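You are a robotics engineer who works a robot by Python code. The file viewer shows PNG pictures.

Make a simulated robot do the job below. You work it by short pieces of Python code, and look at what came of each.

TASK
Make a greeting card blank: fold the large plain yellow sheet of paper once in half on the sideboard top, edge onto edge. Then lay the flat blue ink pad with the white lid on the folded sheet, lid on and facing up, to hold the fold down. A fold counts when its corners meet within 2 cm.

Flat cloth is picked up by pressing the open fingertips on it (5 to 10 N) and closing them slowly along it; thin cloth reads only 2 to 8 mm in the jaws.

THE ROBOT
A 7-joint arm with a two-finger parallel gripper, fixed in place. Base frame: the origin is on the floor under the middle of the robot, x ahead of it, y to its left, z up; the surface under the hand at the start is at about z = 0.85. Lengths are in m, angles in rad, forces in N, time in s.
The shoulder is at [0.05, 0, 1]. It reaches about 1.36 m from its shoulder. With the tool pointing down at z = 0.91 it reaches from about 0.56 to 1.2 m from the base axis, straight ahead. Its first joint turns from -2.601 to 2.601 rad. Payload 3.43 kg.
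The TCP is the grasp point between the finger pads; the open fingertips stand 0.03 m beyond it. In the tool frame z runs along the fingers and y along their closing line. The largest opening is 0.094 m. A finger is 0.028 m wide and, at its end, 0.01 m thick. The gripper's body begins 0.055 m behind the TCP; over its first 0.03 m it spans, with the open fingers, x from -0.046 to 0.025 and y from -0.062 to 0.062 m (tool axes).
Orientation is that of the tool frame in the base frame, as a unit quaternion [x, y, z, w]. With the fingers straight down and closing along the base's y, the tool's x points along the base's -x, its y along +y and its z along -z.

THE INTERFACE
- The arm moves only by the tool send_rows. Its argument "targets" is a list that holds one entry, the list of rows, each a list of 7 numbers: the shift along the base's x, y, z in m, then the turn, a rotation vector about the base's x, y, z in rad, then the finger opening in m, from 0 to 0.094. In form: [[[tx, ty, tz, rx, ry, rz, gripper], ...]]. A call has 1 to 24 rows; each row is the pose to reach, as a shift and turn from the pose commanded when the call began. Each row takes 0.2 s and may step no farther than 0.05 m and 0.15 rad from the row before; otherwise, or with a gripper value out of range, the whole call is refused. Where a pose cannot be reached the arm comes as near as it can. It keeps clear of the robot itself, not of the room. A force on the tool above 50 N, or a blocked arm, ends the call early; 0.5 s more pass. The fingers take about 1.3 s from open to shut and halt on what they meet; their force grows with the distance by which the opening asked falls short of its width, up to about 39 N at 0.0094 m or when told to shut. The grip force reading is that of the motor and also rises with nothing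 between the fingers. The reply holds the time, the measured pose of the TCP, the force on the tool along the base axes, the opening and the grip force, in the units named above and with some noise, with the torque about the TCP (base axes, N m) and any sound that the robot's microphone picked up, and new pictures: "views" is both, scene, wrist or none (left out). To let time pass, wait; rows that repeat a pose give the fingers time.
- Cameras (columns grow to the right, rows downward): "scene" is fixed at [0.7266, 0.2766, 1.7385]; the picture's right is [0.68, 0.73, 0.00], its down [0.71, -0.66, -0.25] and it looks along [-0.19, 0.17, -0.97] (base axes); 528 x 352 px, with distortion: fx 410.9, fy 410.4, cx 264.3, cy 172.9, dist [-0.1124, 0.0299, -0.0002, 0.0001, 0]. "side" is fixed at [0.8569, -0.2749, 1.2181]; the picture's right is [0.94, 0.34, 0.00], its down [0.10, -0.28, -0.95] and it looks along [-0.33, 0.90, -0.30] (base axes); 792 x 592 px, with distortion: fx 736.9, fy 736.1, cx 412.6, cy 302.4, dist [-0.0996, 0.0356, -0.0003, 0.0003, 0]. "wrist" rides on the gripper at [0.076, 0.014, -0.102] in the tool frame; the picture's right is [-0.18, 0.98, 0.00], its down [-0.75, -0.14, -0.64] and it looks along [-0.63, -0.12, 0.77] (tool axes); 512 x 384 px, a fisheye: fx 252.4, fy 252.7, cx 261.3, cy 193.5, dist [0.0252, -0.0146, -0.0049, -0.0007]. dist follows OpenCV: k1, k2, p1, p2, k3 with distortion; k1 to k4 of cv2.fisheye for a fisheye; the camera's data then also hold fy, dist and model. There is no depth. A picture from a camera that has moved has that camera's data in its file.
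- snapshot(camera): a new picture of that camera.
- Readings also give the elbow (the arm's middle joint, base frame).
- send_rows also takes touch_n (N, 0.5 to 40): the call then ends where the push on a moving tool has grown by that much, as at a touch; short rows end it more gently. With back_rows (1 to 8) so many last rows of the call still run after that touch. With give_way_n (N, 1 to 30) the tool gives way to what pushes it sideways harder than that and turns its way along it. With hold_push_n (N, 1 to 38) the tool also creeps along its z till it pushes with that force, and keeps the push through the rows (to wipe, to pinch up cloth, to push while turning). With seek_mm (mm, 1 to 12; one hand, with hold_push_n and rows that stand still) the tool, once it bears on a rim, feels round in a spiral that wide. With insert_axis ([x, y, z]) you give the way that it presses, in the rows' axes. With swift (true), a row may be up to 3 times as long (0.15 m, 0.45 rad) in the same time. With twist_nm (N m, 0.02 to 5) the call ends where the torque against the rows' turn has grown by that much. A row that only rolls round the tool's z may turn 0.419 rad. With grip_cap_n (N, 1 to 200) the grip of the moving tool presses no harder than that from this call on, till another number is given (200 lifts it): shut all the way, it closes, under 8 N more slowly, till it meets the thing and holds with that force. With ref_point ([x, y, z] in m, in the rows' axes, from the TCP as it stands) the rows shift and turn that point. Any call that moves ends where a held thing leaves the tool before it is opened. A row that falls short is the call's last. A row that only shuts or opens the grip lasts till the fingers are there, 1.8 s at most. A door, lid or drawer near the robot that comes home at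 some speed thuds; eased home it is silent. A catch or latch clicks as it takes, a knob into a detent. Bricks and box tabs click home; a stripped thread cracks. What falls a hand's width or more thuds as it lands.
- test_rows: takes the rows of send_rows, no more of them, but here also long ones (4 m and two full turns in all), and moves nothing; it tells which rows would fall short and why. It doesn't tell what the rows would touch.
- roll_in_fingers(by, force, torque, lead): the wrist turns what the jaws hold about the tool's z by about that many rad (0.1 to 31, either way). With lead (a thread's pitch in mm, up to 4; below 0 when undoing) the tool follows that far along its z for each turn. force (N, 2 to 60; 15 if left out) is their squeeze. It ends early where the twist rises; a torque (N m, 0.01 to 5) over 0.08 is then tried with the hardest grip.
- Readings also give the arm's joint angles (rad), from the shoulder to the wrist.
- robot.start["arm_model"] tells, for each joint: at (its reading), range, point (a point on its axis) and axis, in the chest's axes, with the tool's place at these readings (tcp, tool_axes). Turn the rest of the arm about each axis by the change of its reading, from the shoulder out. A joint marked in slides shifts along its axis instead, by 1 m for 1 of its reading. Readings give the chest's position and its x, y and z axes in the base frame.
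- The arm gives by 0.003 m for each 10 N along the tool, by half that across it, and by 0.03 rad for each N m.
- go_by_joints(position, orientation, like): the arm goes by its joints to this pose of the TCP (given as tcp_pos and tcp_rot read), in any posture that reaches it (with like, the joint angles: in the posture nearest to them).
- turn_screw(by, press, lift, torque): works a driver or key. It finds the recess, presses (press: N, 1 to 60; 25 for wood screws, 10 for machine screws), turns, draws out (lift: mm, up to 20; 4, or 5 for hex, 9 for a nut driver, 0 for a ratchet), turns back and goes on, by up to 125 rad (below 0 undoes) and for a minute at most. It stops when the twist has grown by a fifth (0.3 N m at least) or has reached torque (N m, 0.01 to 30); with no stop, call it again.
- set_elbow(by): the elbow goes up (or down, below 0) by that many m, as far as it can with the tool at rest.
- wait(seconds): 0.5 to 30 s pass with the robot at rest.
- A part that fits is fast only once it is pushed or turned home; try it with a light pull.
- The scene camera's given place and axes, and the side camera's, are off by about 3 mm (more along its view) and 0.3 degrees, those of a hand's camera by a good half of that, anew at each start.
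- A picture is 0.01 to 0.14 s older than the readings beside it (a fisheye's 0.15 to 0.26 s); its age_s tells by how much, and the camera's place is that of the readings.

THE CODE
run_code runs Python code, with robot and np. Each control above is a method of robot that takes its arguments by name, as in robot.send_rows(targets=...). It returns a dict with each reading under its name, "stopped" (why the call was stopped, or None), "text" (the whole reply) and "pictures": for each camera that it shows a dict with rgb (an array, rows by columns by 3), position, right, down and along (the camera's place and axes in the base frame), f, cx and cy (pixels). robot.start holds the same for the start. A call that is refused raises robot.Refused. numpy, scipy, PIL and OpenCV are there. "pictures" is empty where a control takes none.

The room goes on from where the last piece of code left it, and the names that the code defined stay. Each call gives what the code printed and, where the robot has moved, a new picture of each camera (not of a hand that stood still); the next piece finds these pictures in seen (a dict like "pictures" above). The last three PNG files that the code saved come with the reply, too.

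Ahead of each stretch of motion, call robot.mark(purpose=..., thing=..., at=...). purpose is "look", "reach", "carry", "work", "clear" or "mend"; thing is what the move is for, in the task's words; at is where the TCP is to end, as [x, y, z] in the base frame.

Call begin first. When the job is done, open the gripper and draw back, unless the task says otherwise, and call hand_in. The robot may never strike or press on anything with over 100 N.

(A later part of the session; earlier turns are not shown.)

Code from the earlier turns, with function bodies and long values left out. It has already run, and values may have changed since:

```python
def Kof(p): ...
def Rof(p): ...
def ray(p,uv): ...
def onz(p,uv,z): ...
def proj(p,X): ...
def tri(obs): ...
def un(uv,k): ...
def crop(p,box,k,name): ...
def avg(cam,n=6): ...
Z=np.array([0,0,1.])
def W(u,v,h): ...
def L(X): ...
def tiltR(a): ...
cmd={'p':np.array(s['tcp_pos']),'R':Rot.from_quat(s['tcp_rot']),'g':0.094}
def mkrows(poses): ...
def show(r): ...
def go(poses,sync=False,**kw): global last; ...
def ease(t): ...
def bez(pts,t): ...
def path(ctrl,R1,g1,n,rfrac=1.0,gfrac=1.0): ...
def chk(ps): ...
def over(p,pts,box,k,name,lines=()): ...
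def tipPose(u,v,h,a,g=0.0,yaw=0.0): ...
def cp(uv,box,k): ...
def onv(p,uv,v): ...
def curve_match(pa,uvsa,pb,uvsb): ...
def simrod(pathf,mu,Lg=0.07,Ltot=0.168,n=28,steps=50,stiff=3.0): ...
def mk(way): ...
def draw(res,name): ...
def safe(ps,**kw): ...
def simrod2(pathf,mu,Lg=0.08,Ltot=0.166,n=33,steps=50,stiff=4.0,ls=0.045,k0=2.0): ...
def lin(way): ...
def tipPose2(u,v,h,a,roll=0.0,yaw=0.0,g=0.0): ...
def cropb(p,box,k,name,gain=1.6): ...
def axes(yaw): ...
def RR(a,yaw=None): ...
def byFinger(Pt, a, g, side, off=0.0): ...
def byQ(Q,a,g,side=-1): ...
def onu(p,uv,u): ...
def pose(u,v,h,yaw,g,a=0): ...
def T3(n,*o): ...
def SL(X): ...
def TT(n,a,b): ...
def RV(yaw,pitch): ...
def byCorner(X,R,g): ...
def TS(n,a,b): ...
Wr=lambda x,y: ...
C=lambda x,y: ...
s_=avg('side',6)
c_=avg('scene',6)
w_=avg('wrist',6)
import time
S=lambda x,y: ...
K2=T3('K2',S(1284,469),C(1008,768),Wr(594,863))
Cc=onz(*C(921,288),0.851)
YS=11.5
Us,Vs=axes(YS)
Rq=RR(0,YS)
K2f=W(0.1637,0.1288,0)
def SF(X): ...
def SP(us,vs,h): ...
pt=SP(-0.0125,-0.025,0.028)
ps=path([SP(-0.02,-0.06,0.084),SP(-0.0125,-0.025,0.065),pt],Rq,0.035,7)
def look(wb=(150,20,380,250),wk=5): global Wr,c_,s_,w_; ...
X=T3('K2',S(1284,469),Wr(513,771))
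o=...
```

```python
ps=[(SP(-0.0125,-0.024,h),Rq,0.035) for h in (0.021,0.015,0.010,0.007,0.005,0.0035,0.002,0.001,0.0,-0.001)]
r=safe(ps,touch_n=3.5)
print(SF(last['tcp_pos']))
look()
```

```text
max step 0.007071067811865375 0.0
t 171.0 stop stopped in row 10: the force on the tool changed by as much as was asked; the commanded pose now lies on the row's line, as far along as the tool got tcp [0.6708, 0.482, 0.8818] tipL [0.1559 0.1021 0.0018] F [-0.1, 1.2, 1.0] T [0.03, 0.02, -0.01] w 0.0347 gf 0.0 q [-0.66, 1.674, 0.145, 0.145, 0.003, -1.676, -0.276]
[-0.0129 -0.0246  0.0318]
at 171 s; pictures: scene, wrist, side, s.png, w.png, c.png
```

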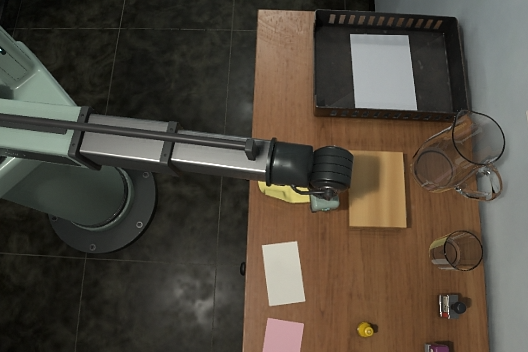

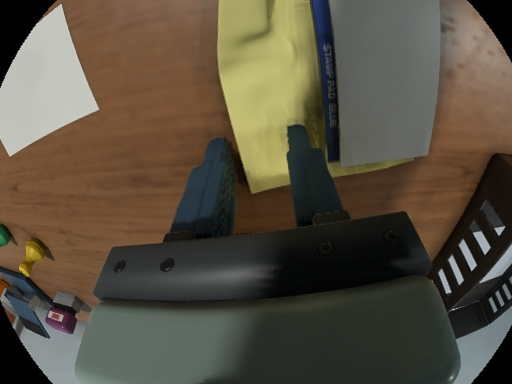

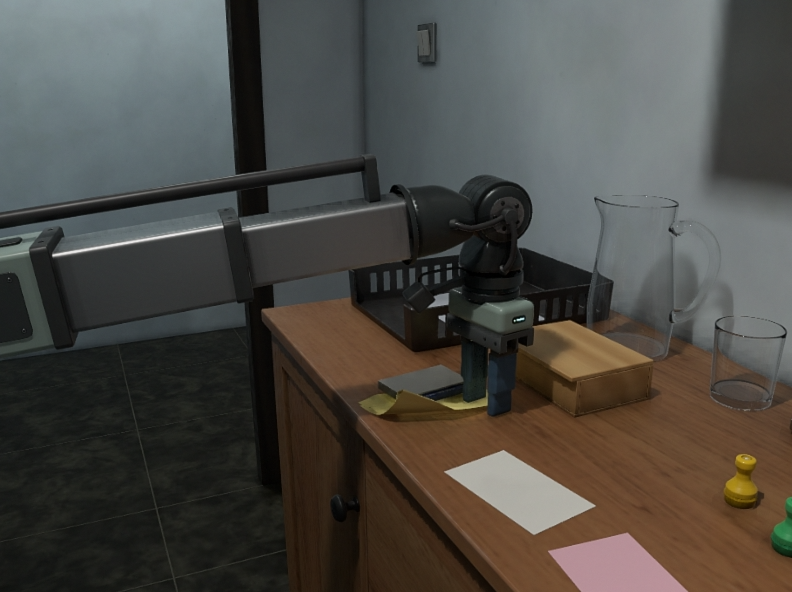

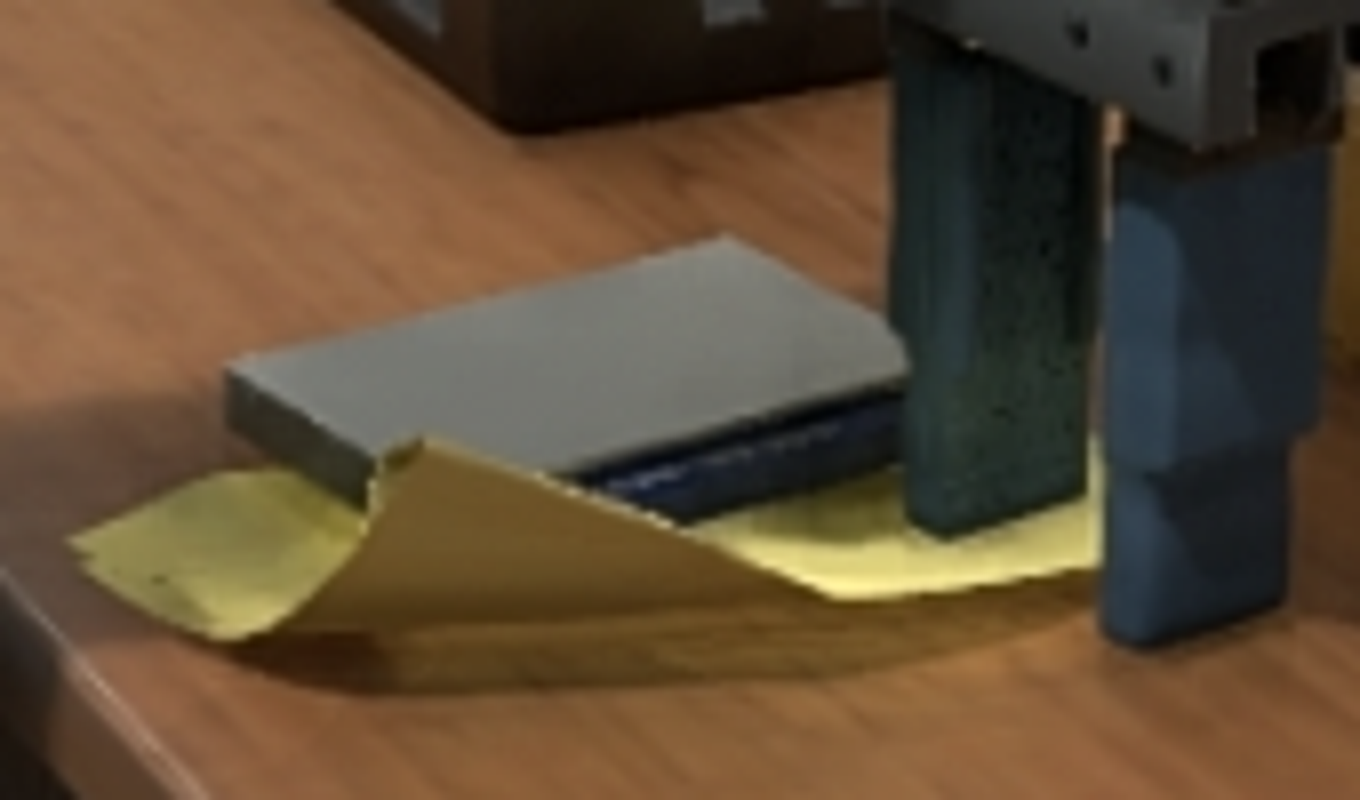

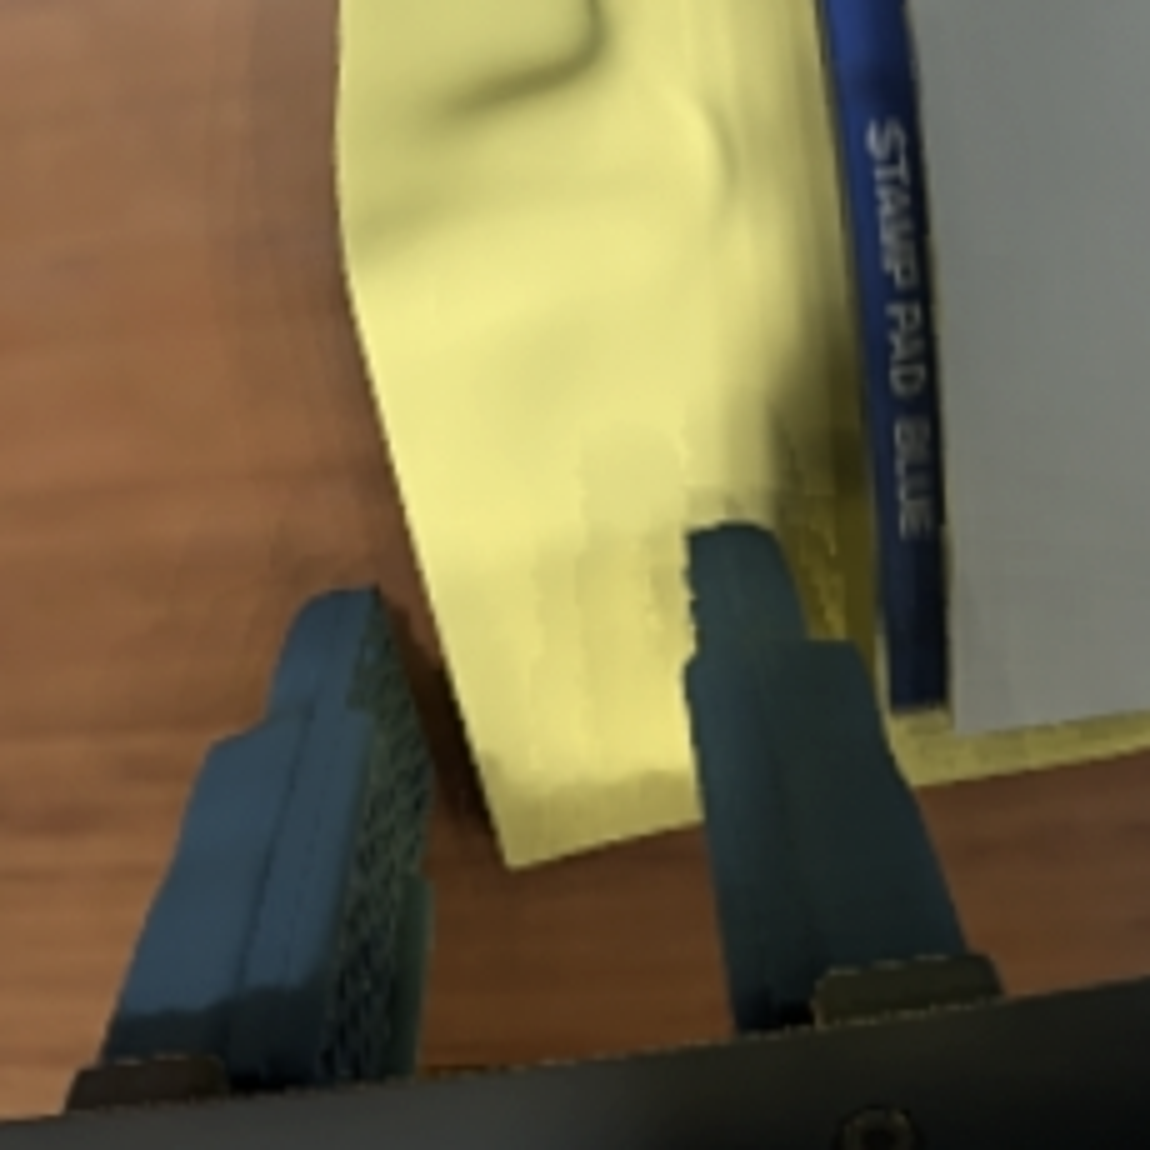

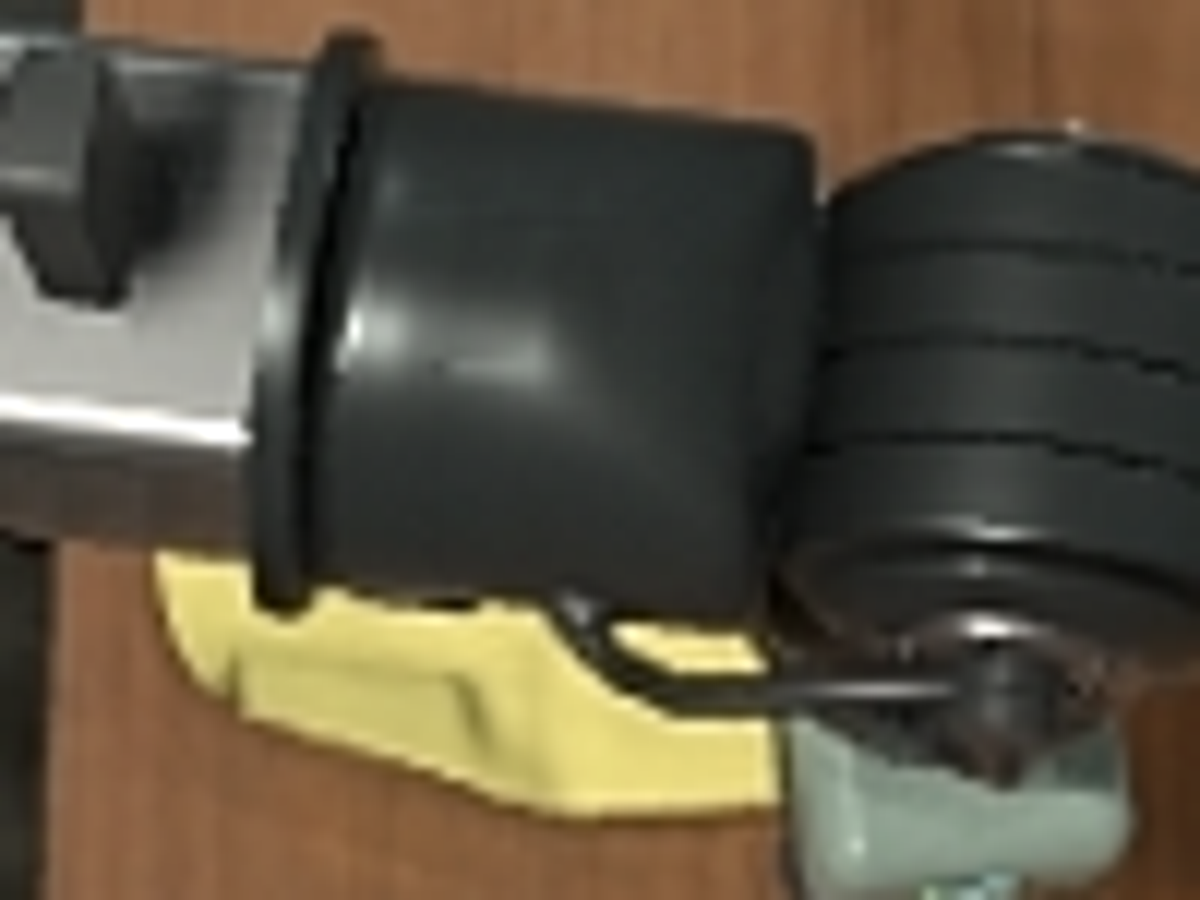

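```python
def byInner(us,vs,h,g,a):
    R=RR(a,YS); zd=R.apply([0,0,1]); yd=R.apply([0,1,0]); yd=yd*np.sign(yd@Us)
    return (K2f+us*Us+vs*Vs+Z*h+yd*g/2-0.03*zd,R,g)
cmd['R']=Rq
q0=SF(cmd['p']); us0=q0[0]-0.0175; vs0=q0[1]; h0=q0[2]-0.03
ps=[byInner(us0,vs0,h0,0.035,-2),byInner(us0,vs0,h0,0.035,-4),byInner(us0,vs0,h0,0.035,-4)]
for k in (1,2,3,4): ps.append(byInner(us0+0.0036*k,vs0,h0,0.035-0.0036*k,-4))
ps+= [ps[-1]]
print([SF(q[0]) for q in ps], RR(-4,YS).apply([0,0,1])@Us)
robot.mark(purpose='work',thing='yellow sheet of paper',at=[float(x) for x in ps[-1][0]])
r=safe(ps,hold_push_n=4.5)
print(SF(last['tcp_pos']))
time.sleep(0.5)
look(wb=(190,20,450,250),wk=5)
```

```text
[array([-0.014 , -0.0246,  0.0324]), array([-0.015 , -0.0246,  0.0329]), array([-0.015 , -0.0246,  0.0329]), array([-0.0132, -0.0246,  0.0328]), array([-0.0114, -0.0246,  0.0327]), array([-0.0096, -0.0246,  0.0326]), array([-0.0078, -0.0246,  0.0324]), array([-0.0078, -0.0246,  0.0324])] 0.0697564737441253
max step 0.001808748160643984 0.0349065850398866
t 172.8 stop None tcp [0.674, 0.4798, 0.8822] tipL [0.1618 0.1035 0.0023] F [-0.2, 0.1, 2.1] T [0.03, 0.07, -0.01] w 0.0207 gf 1.0 q [-0.672, 1.676, 0.143, 0.143, -0.068, -1.655, -0.269]
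[-0.009  -0.0245  0.0322]
at 173 s; pictures: scene, wrist, side, s.png, w.png, c.png
```

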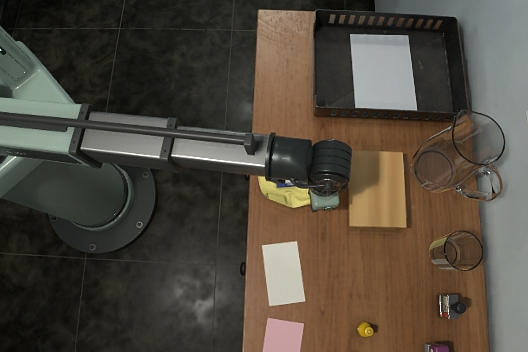

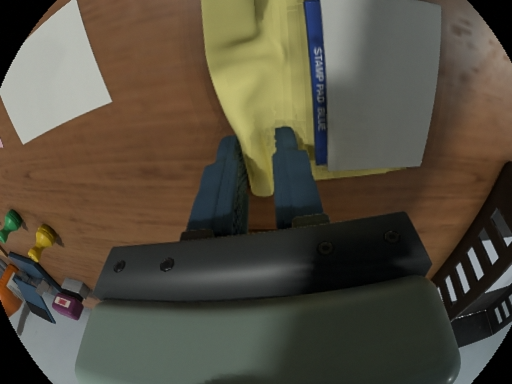

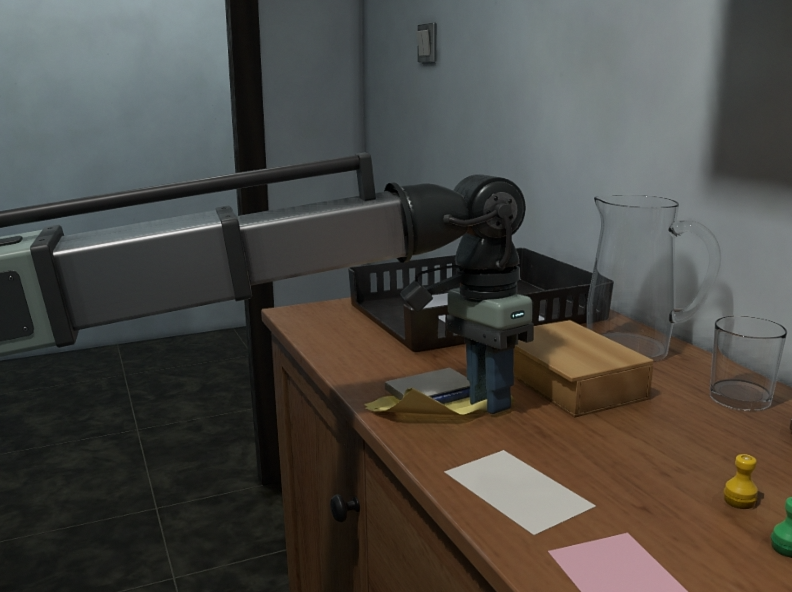

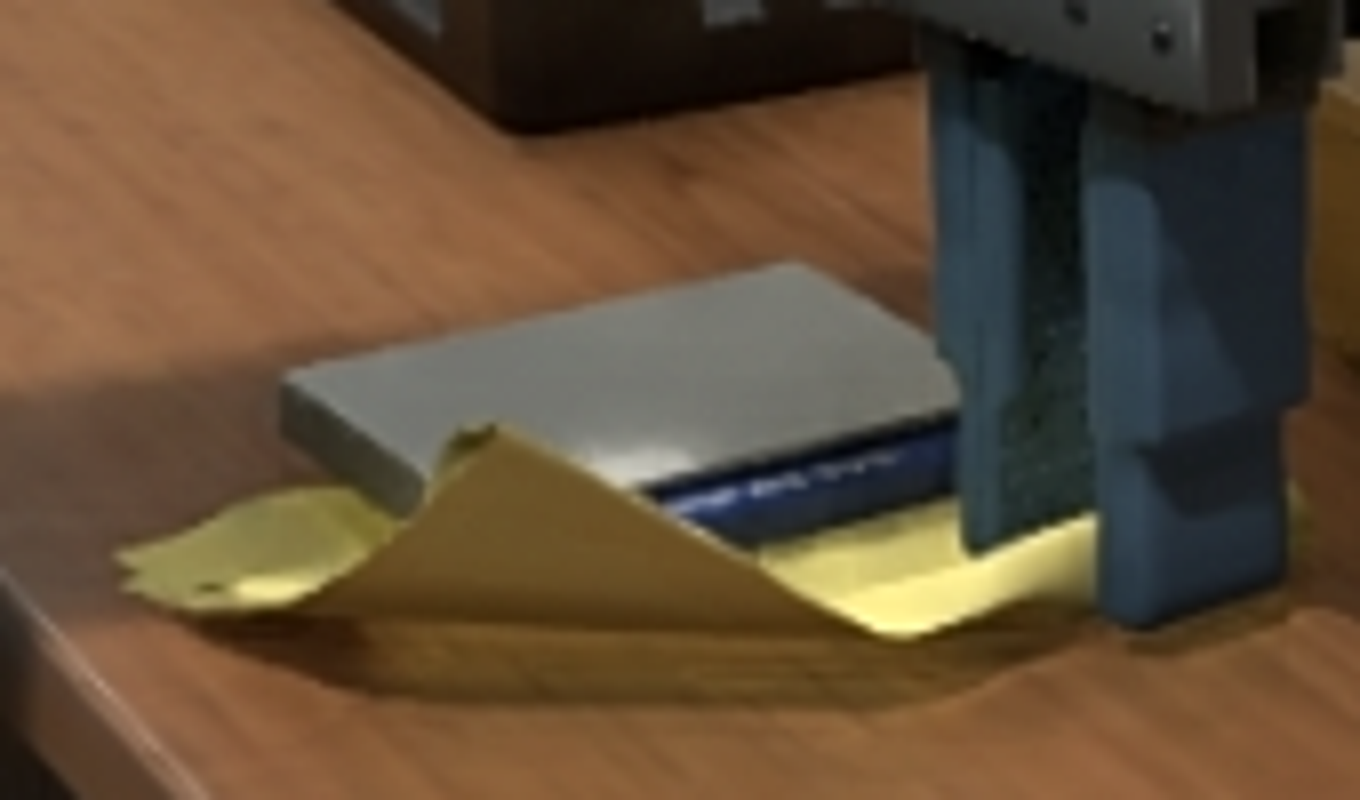

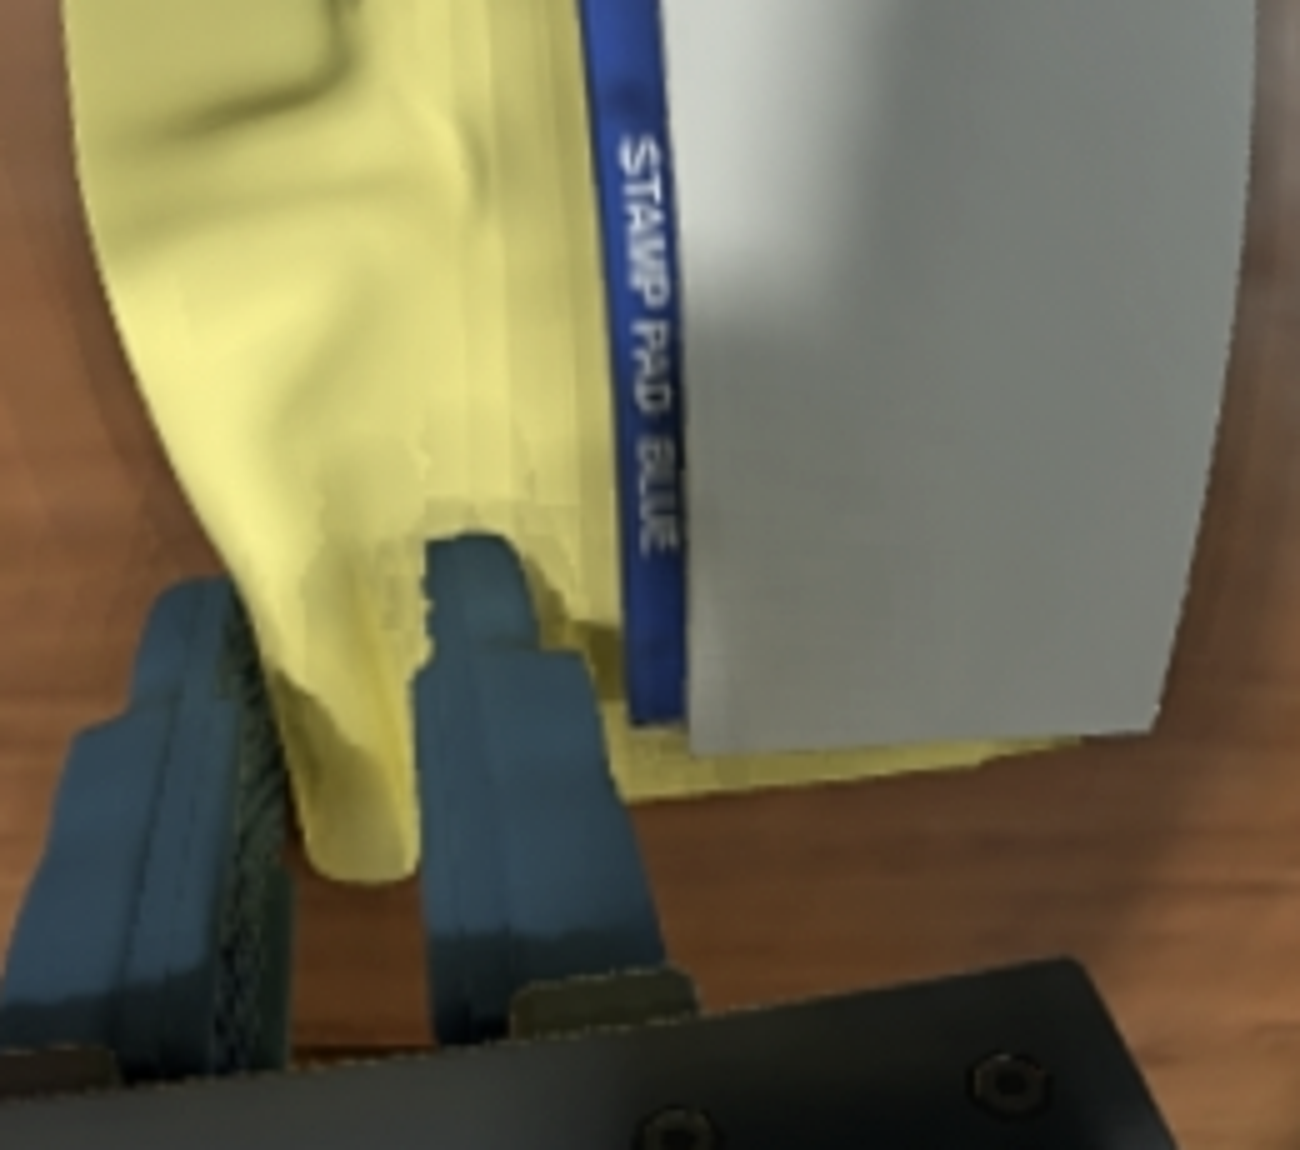

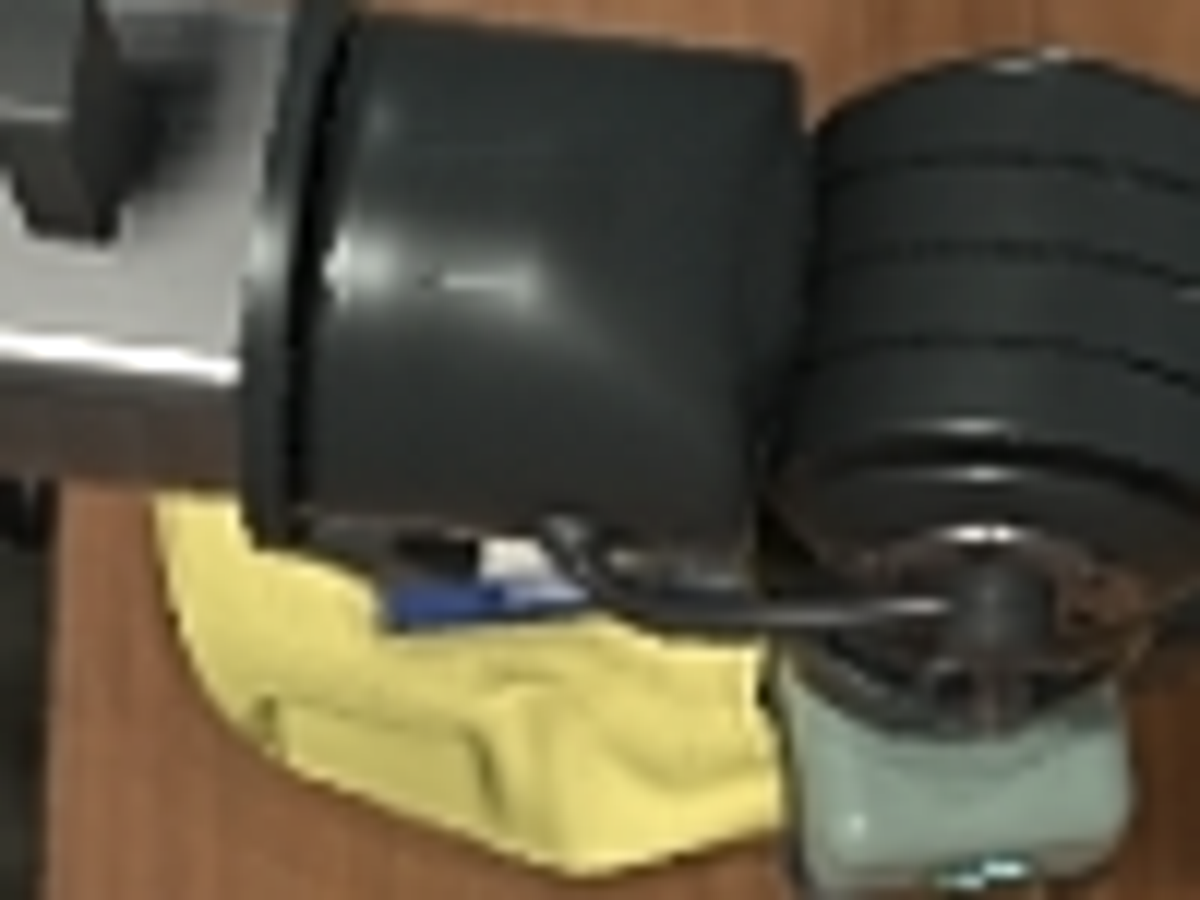

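```python
for h in (0.001,0.004):
    Cc=onz(*Wr(980,766),0.851);Bb=onz(*Wr(1085,743),0.85+h);print(L(Cc),L(Bb),np.linalg.norm(Cc-Bb),SF(Bb)-SF(Cc))
cropb(w_,(320,140,440,200),11,'w.png',1.5)
cropb(w_,(215,90,300,210),10,'w2.png',1.3)
cropb(s_,(440,380,520,425),16,'s.png',1.6)
```

```text
[0.078  0.1155 0.001 ] [0.0632 0.1101 0.001 ] 0.015769503665357266 [-0.0157 -0.0023  0.    ]
[0.078  0.1155 0.001 ] [0.0652 0.1082 0.004 ] 0.01501271977903691 [-0.014  -0.0045  0.003 ]
at 173 s; pictures: w.png, w2.png, s.png
```

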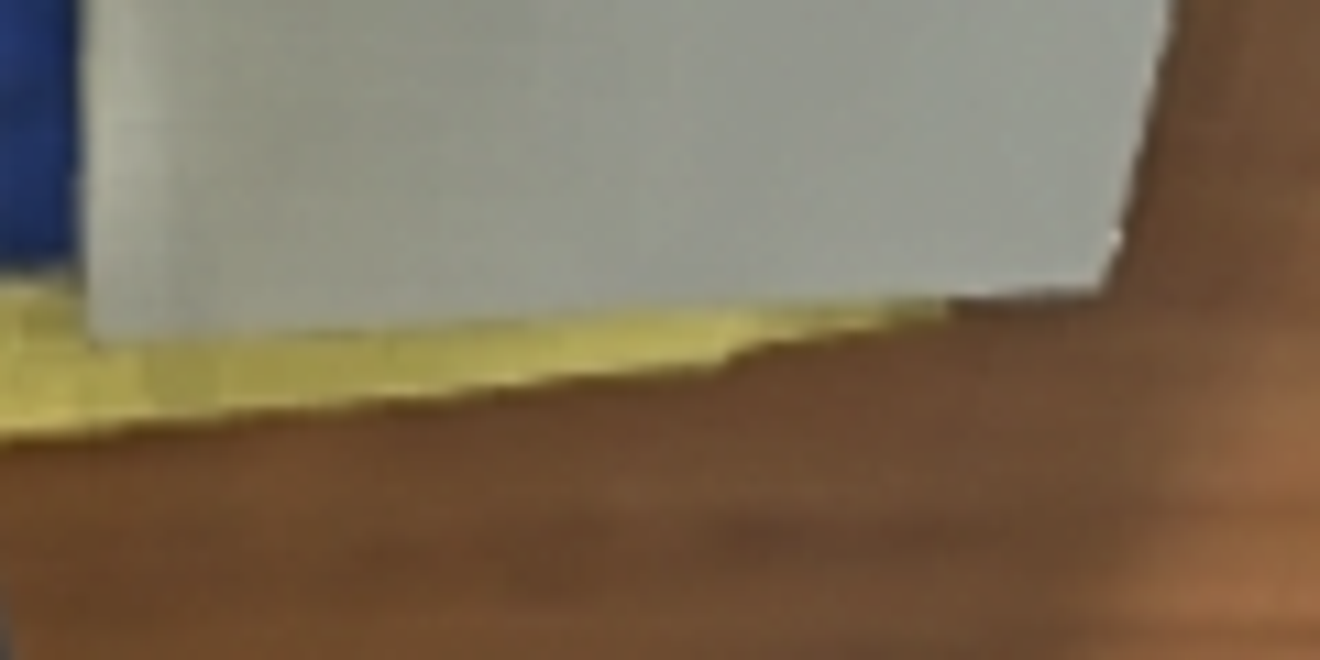

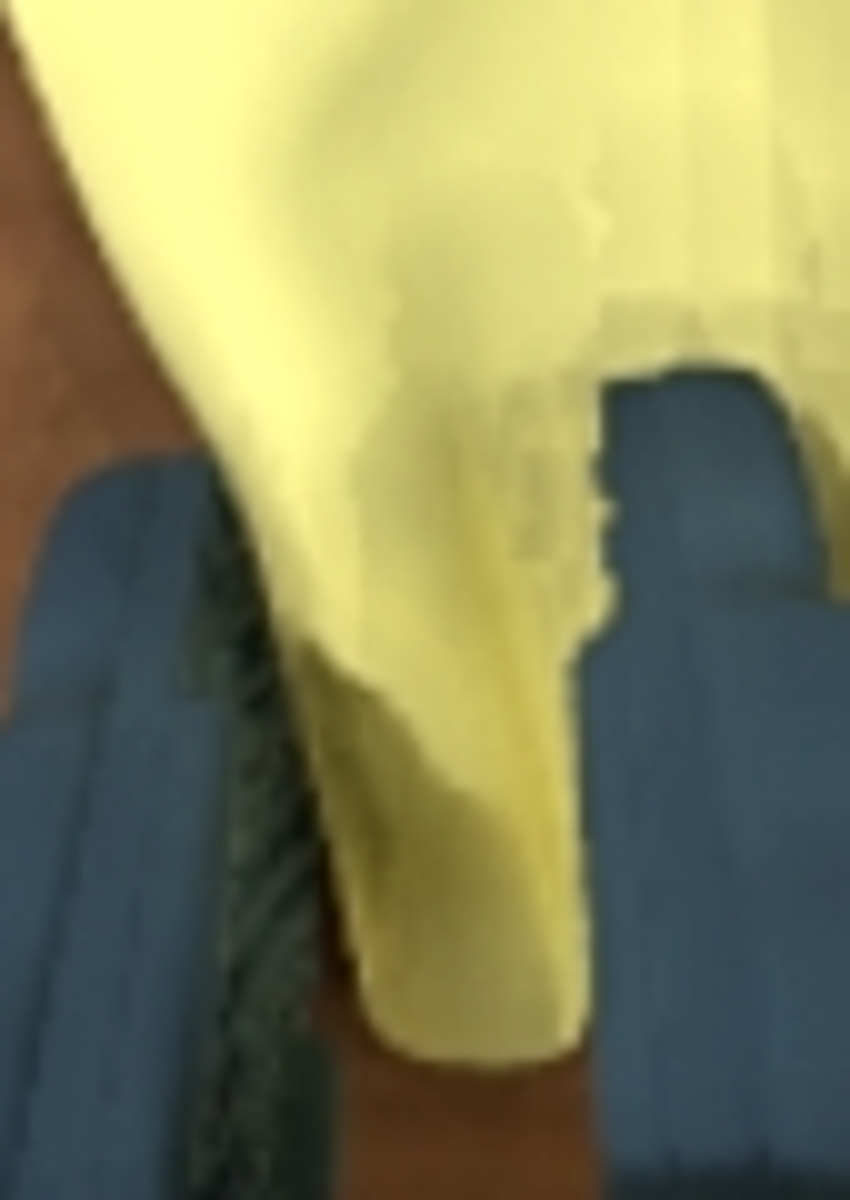

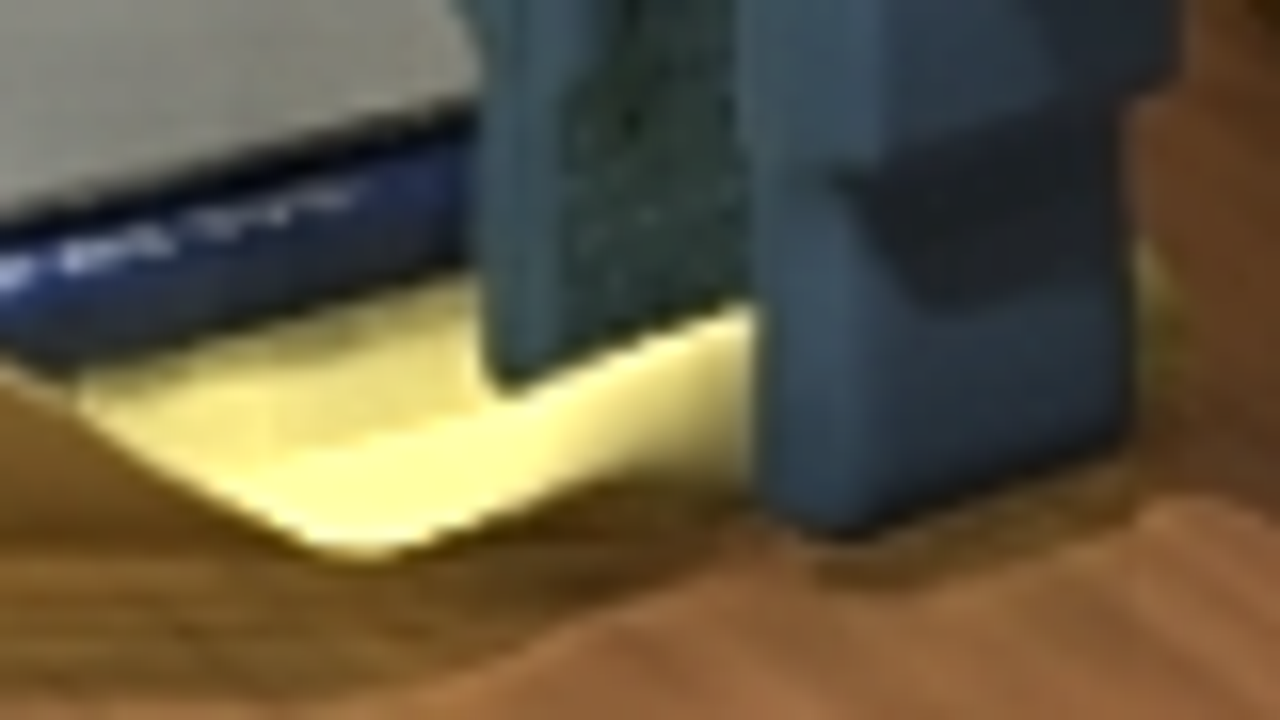

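```python
cmd['p']=np.array(last['tcp_pos'])
p0=cmd['p'].copy(); R_=cmd['R']
pt=SP(-0.012,-0.030,0.066)
robot.mark(purpose='clear',thing='yellow sheet of paper',at=[float(x) for x in pt])
ps=[(p0+Z*0.001,R_,0.028),(p0+Z*0.005,R_,0.030),(p0+Z*0.014,RR(-3,YS),0.030),(p0+Z*0.03,RR(-2,YS),0.030),(SP(-0.011,-0.026,0.05),RR(-1,YS),0.026),(SP(-0.012,-0.029,0.062),Rq,0.02),(pt,Rq,0.014)]
r=safe(ps)
time.sleep(0.7)
look(wb=(170,0,430,220),wk=5)
```

```text
max step 0.01797895279593265 0.017453292519943302
t 174.8 stop None tcp [0.6698, 0.4763, 0.9452] tipL [0.1595 0.0978 0.0652] F [0.0, 0.2, 0.0] T [0.01, 0.0, 0.01] w 0.0145 gf 0.1 q [-0.656, 1.756, 0.147, 0.147, 0.0, -1.751, -0.279]
at 175 s; pictures: scene, wrist, side, s.png, w.png, c.png
```

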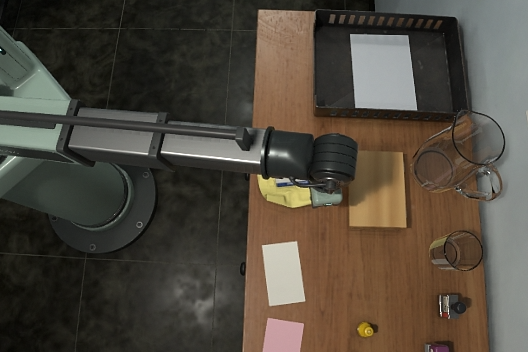

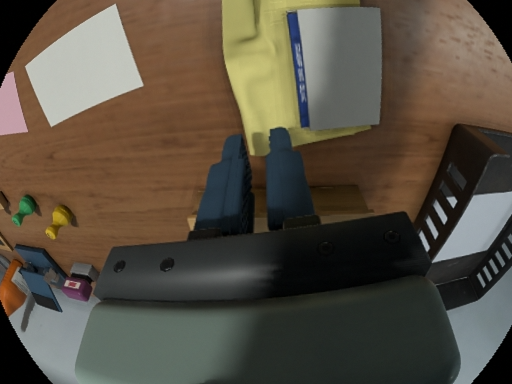

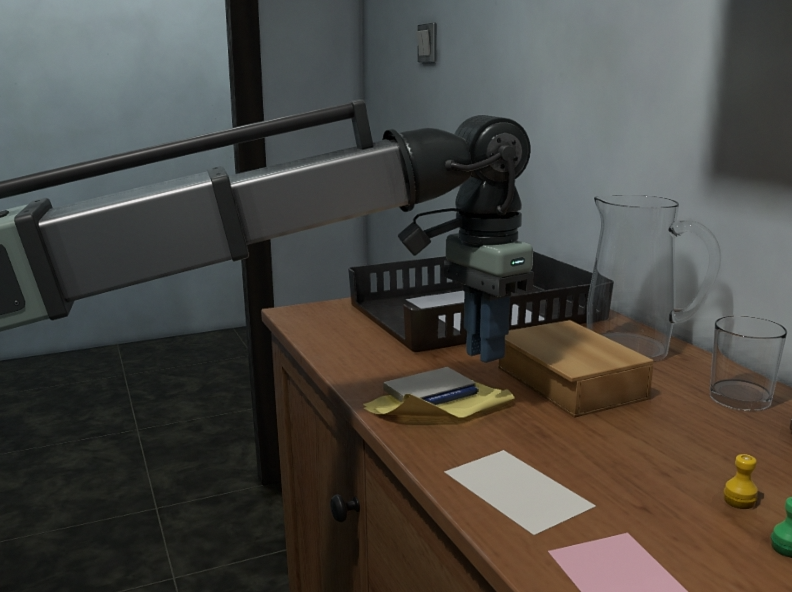

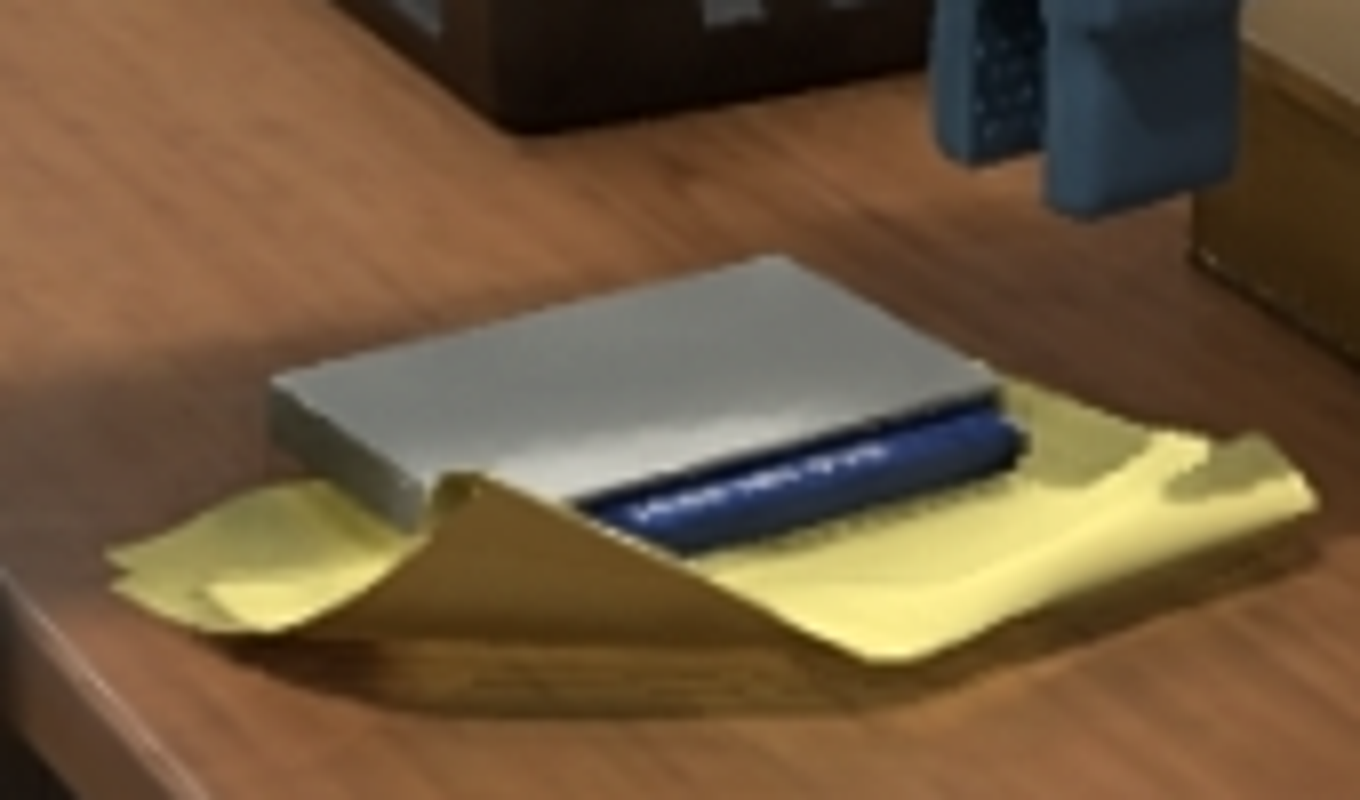

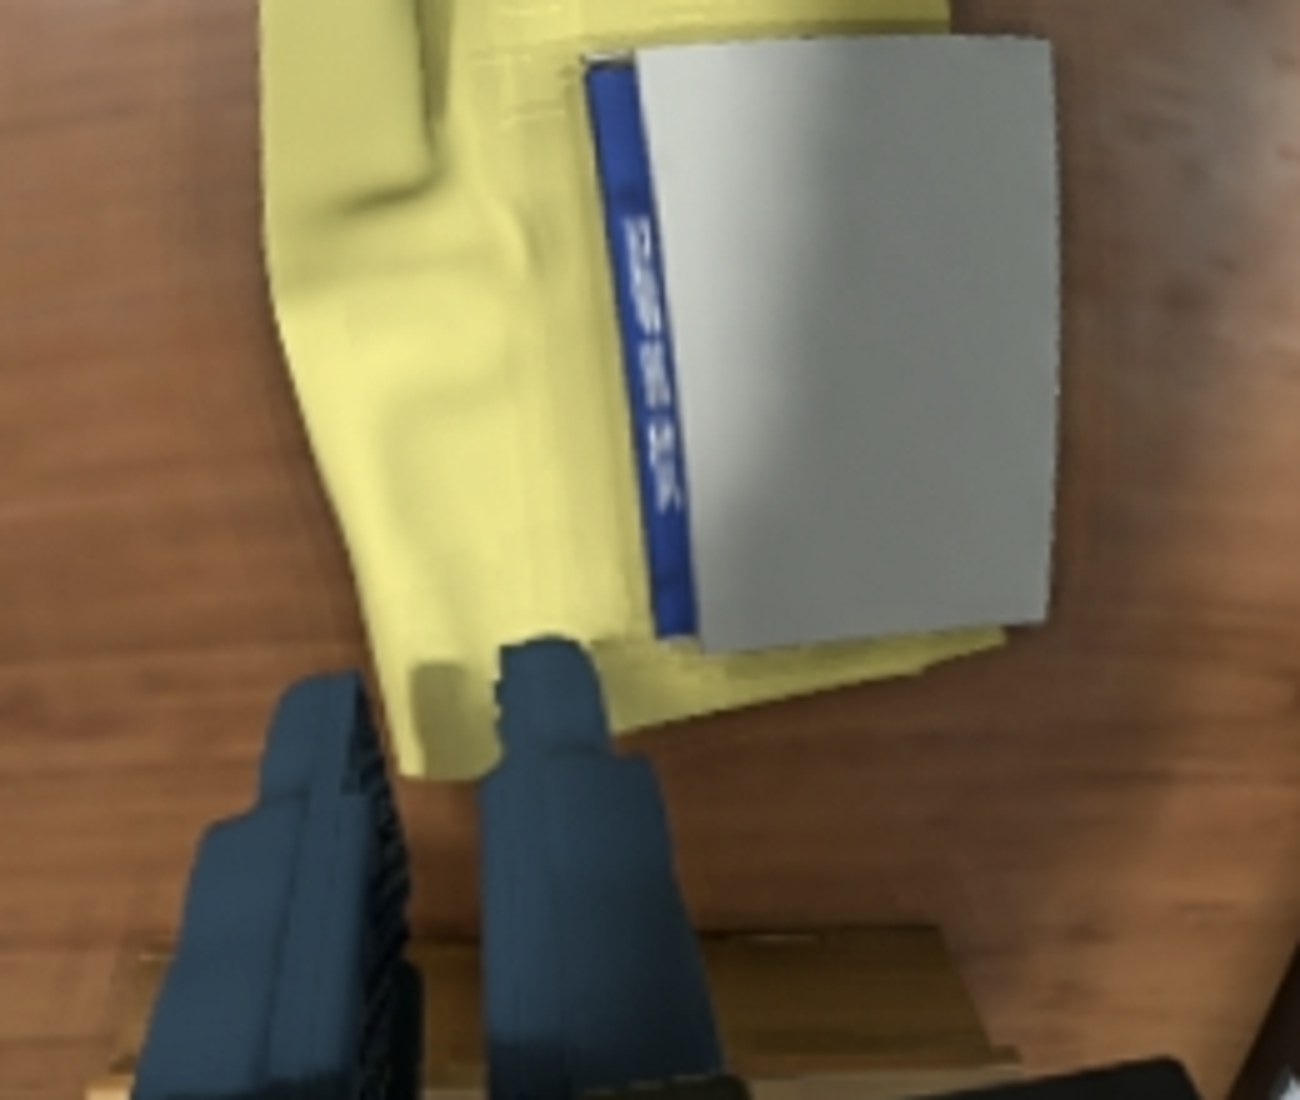

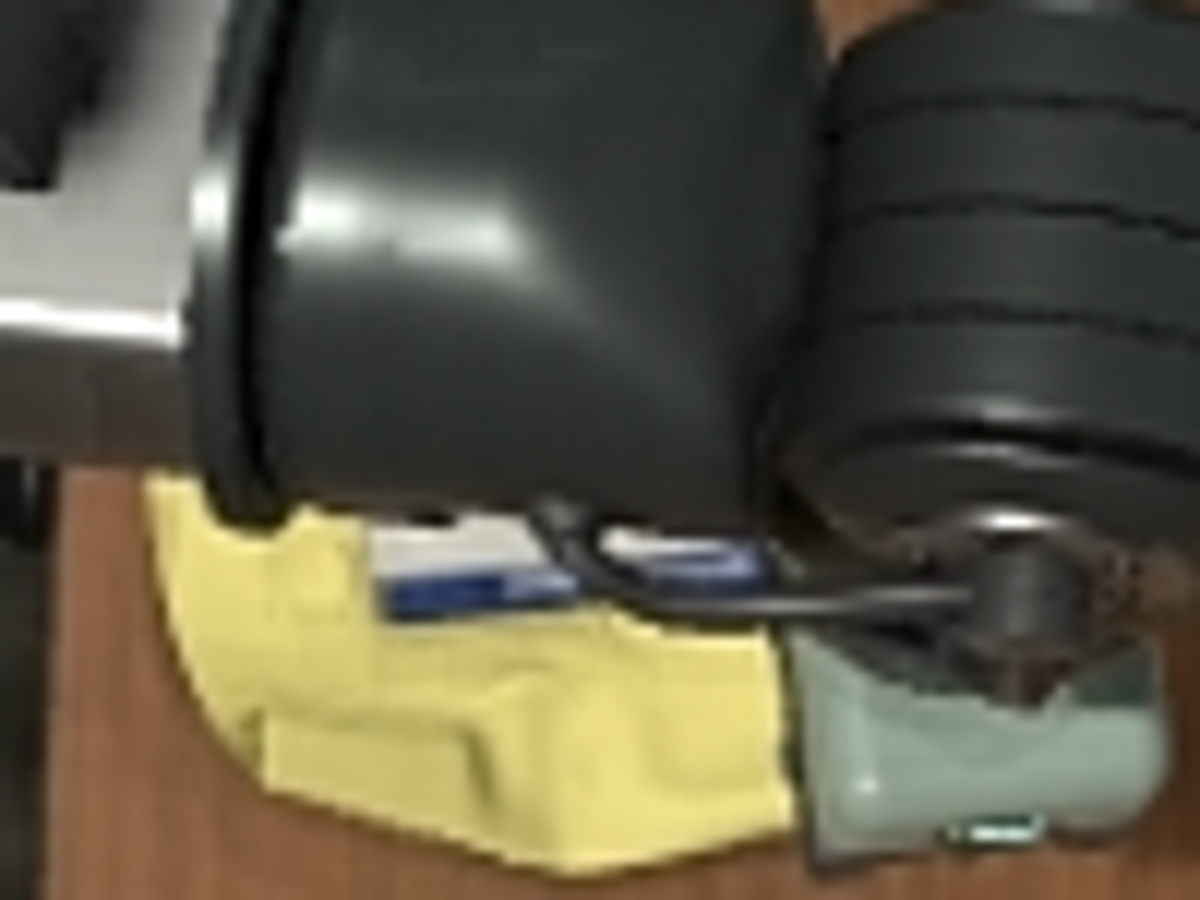

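```python
for h in (0.001,0.004,0.007):
    Cc=onz(*Wr(921,672),0.851);Bb=onz(*Wr(1005,643),0.85+h);print(L(Cc),L(Bb),np.linalg.norm(Cc-Bb),SF(Bb)-SF(Cc))
rayB1=(w_,Wr(1005,643)[1]); rayC1=(w_,Wr(921,672)[1])
K1=T3('K1',S(482,476),C(265,785))
T3('hump',S(440,478),C(262,712))
Km_=T3('Kmid',S(885,661),C(575,873),Wr(272,300))
K2=T3('K2',S(1321,503),Wr(402,773))
T3('ridge end',S(1262,432),Wr(475,778))
print('A',L(onz(*S(104,556),0.855)),'D',L(onz(*S(108,587),0.852)))
T3('pad',S(778,253),Wr(1047,621));T3('pad',S(270,380),Wr(1050,40));T3('pad',S(1003,385),Wr(702,651))
cropb(s_,(380,380,450,430),18,'s.png',1.8)
cropb(w_,(320,105,400,150),16,'w.png',1.5)
```

```text
[0.0748 0.1149 0.001 ] [0.0597 0.1078 0.001 ] 0.016646475452787638 [-0.0162 -0.004   0.    ]
[0.0748 0.1149 0.001 ] [0.0612 0.1064 0.004 ] 0.01623716715881811 [-0.015  -0.0056  0.003 ]
[0.0748 0.1149 0.001 ] [0.0628 0.1051 0.007 ] 0.01662608994977582 [-0.0137 -0.0072  0.006 ]
K1 [ 0.1834 -0.0029  0.0454] [0.001, 0.001]
hump [ 0.1696 -0.004   0.0396] [0.0016, 0.0016]
Kmid [0.1867 0.054  0.0089] [0.002, 0.001, 0.0014]
K2 [0.1671 0.1346 0.0101] [0.0007, 0.0007]
ridge end [0.1547 0.1315 0.0167] [0.0007, 0.0007]
A [ 0.1068 -0.0296  0.005 ] D [ 0.1107 -0.0304  0.002 ]
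pad [0.0599 0.0975 0.0145] [0.0005, 0.0005]
pad [0.0784 0.0051 0.0157] [0.0011, 0.0011]
pad [0.1185 0.1078 0.0137] [0.0005, 0.0005]
at 175 s; pictures: s.png, w.png
```

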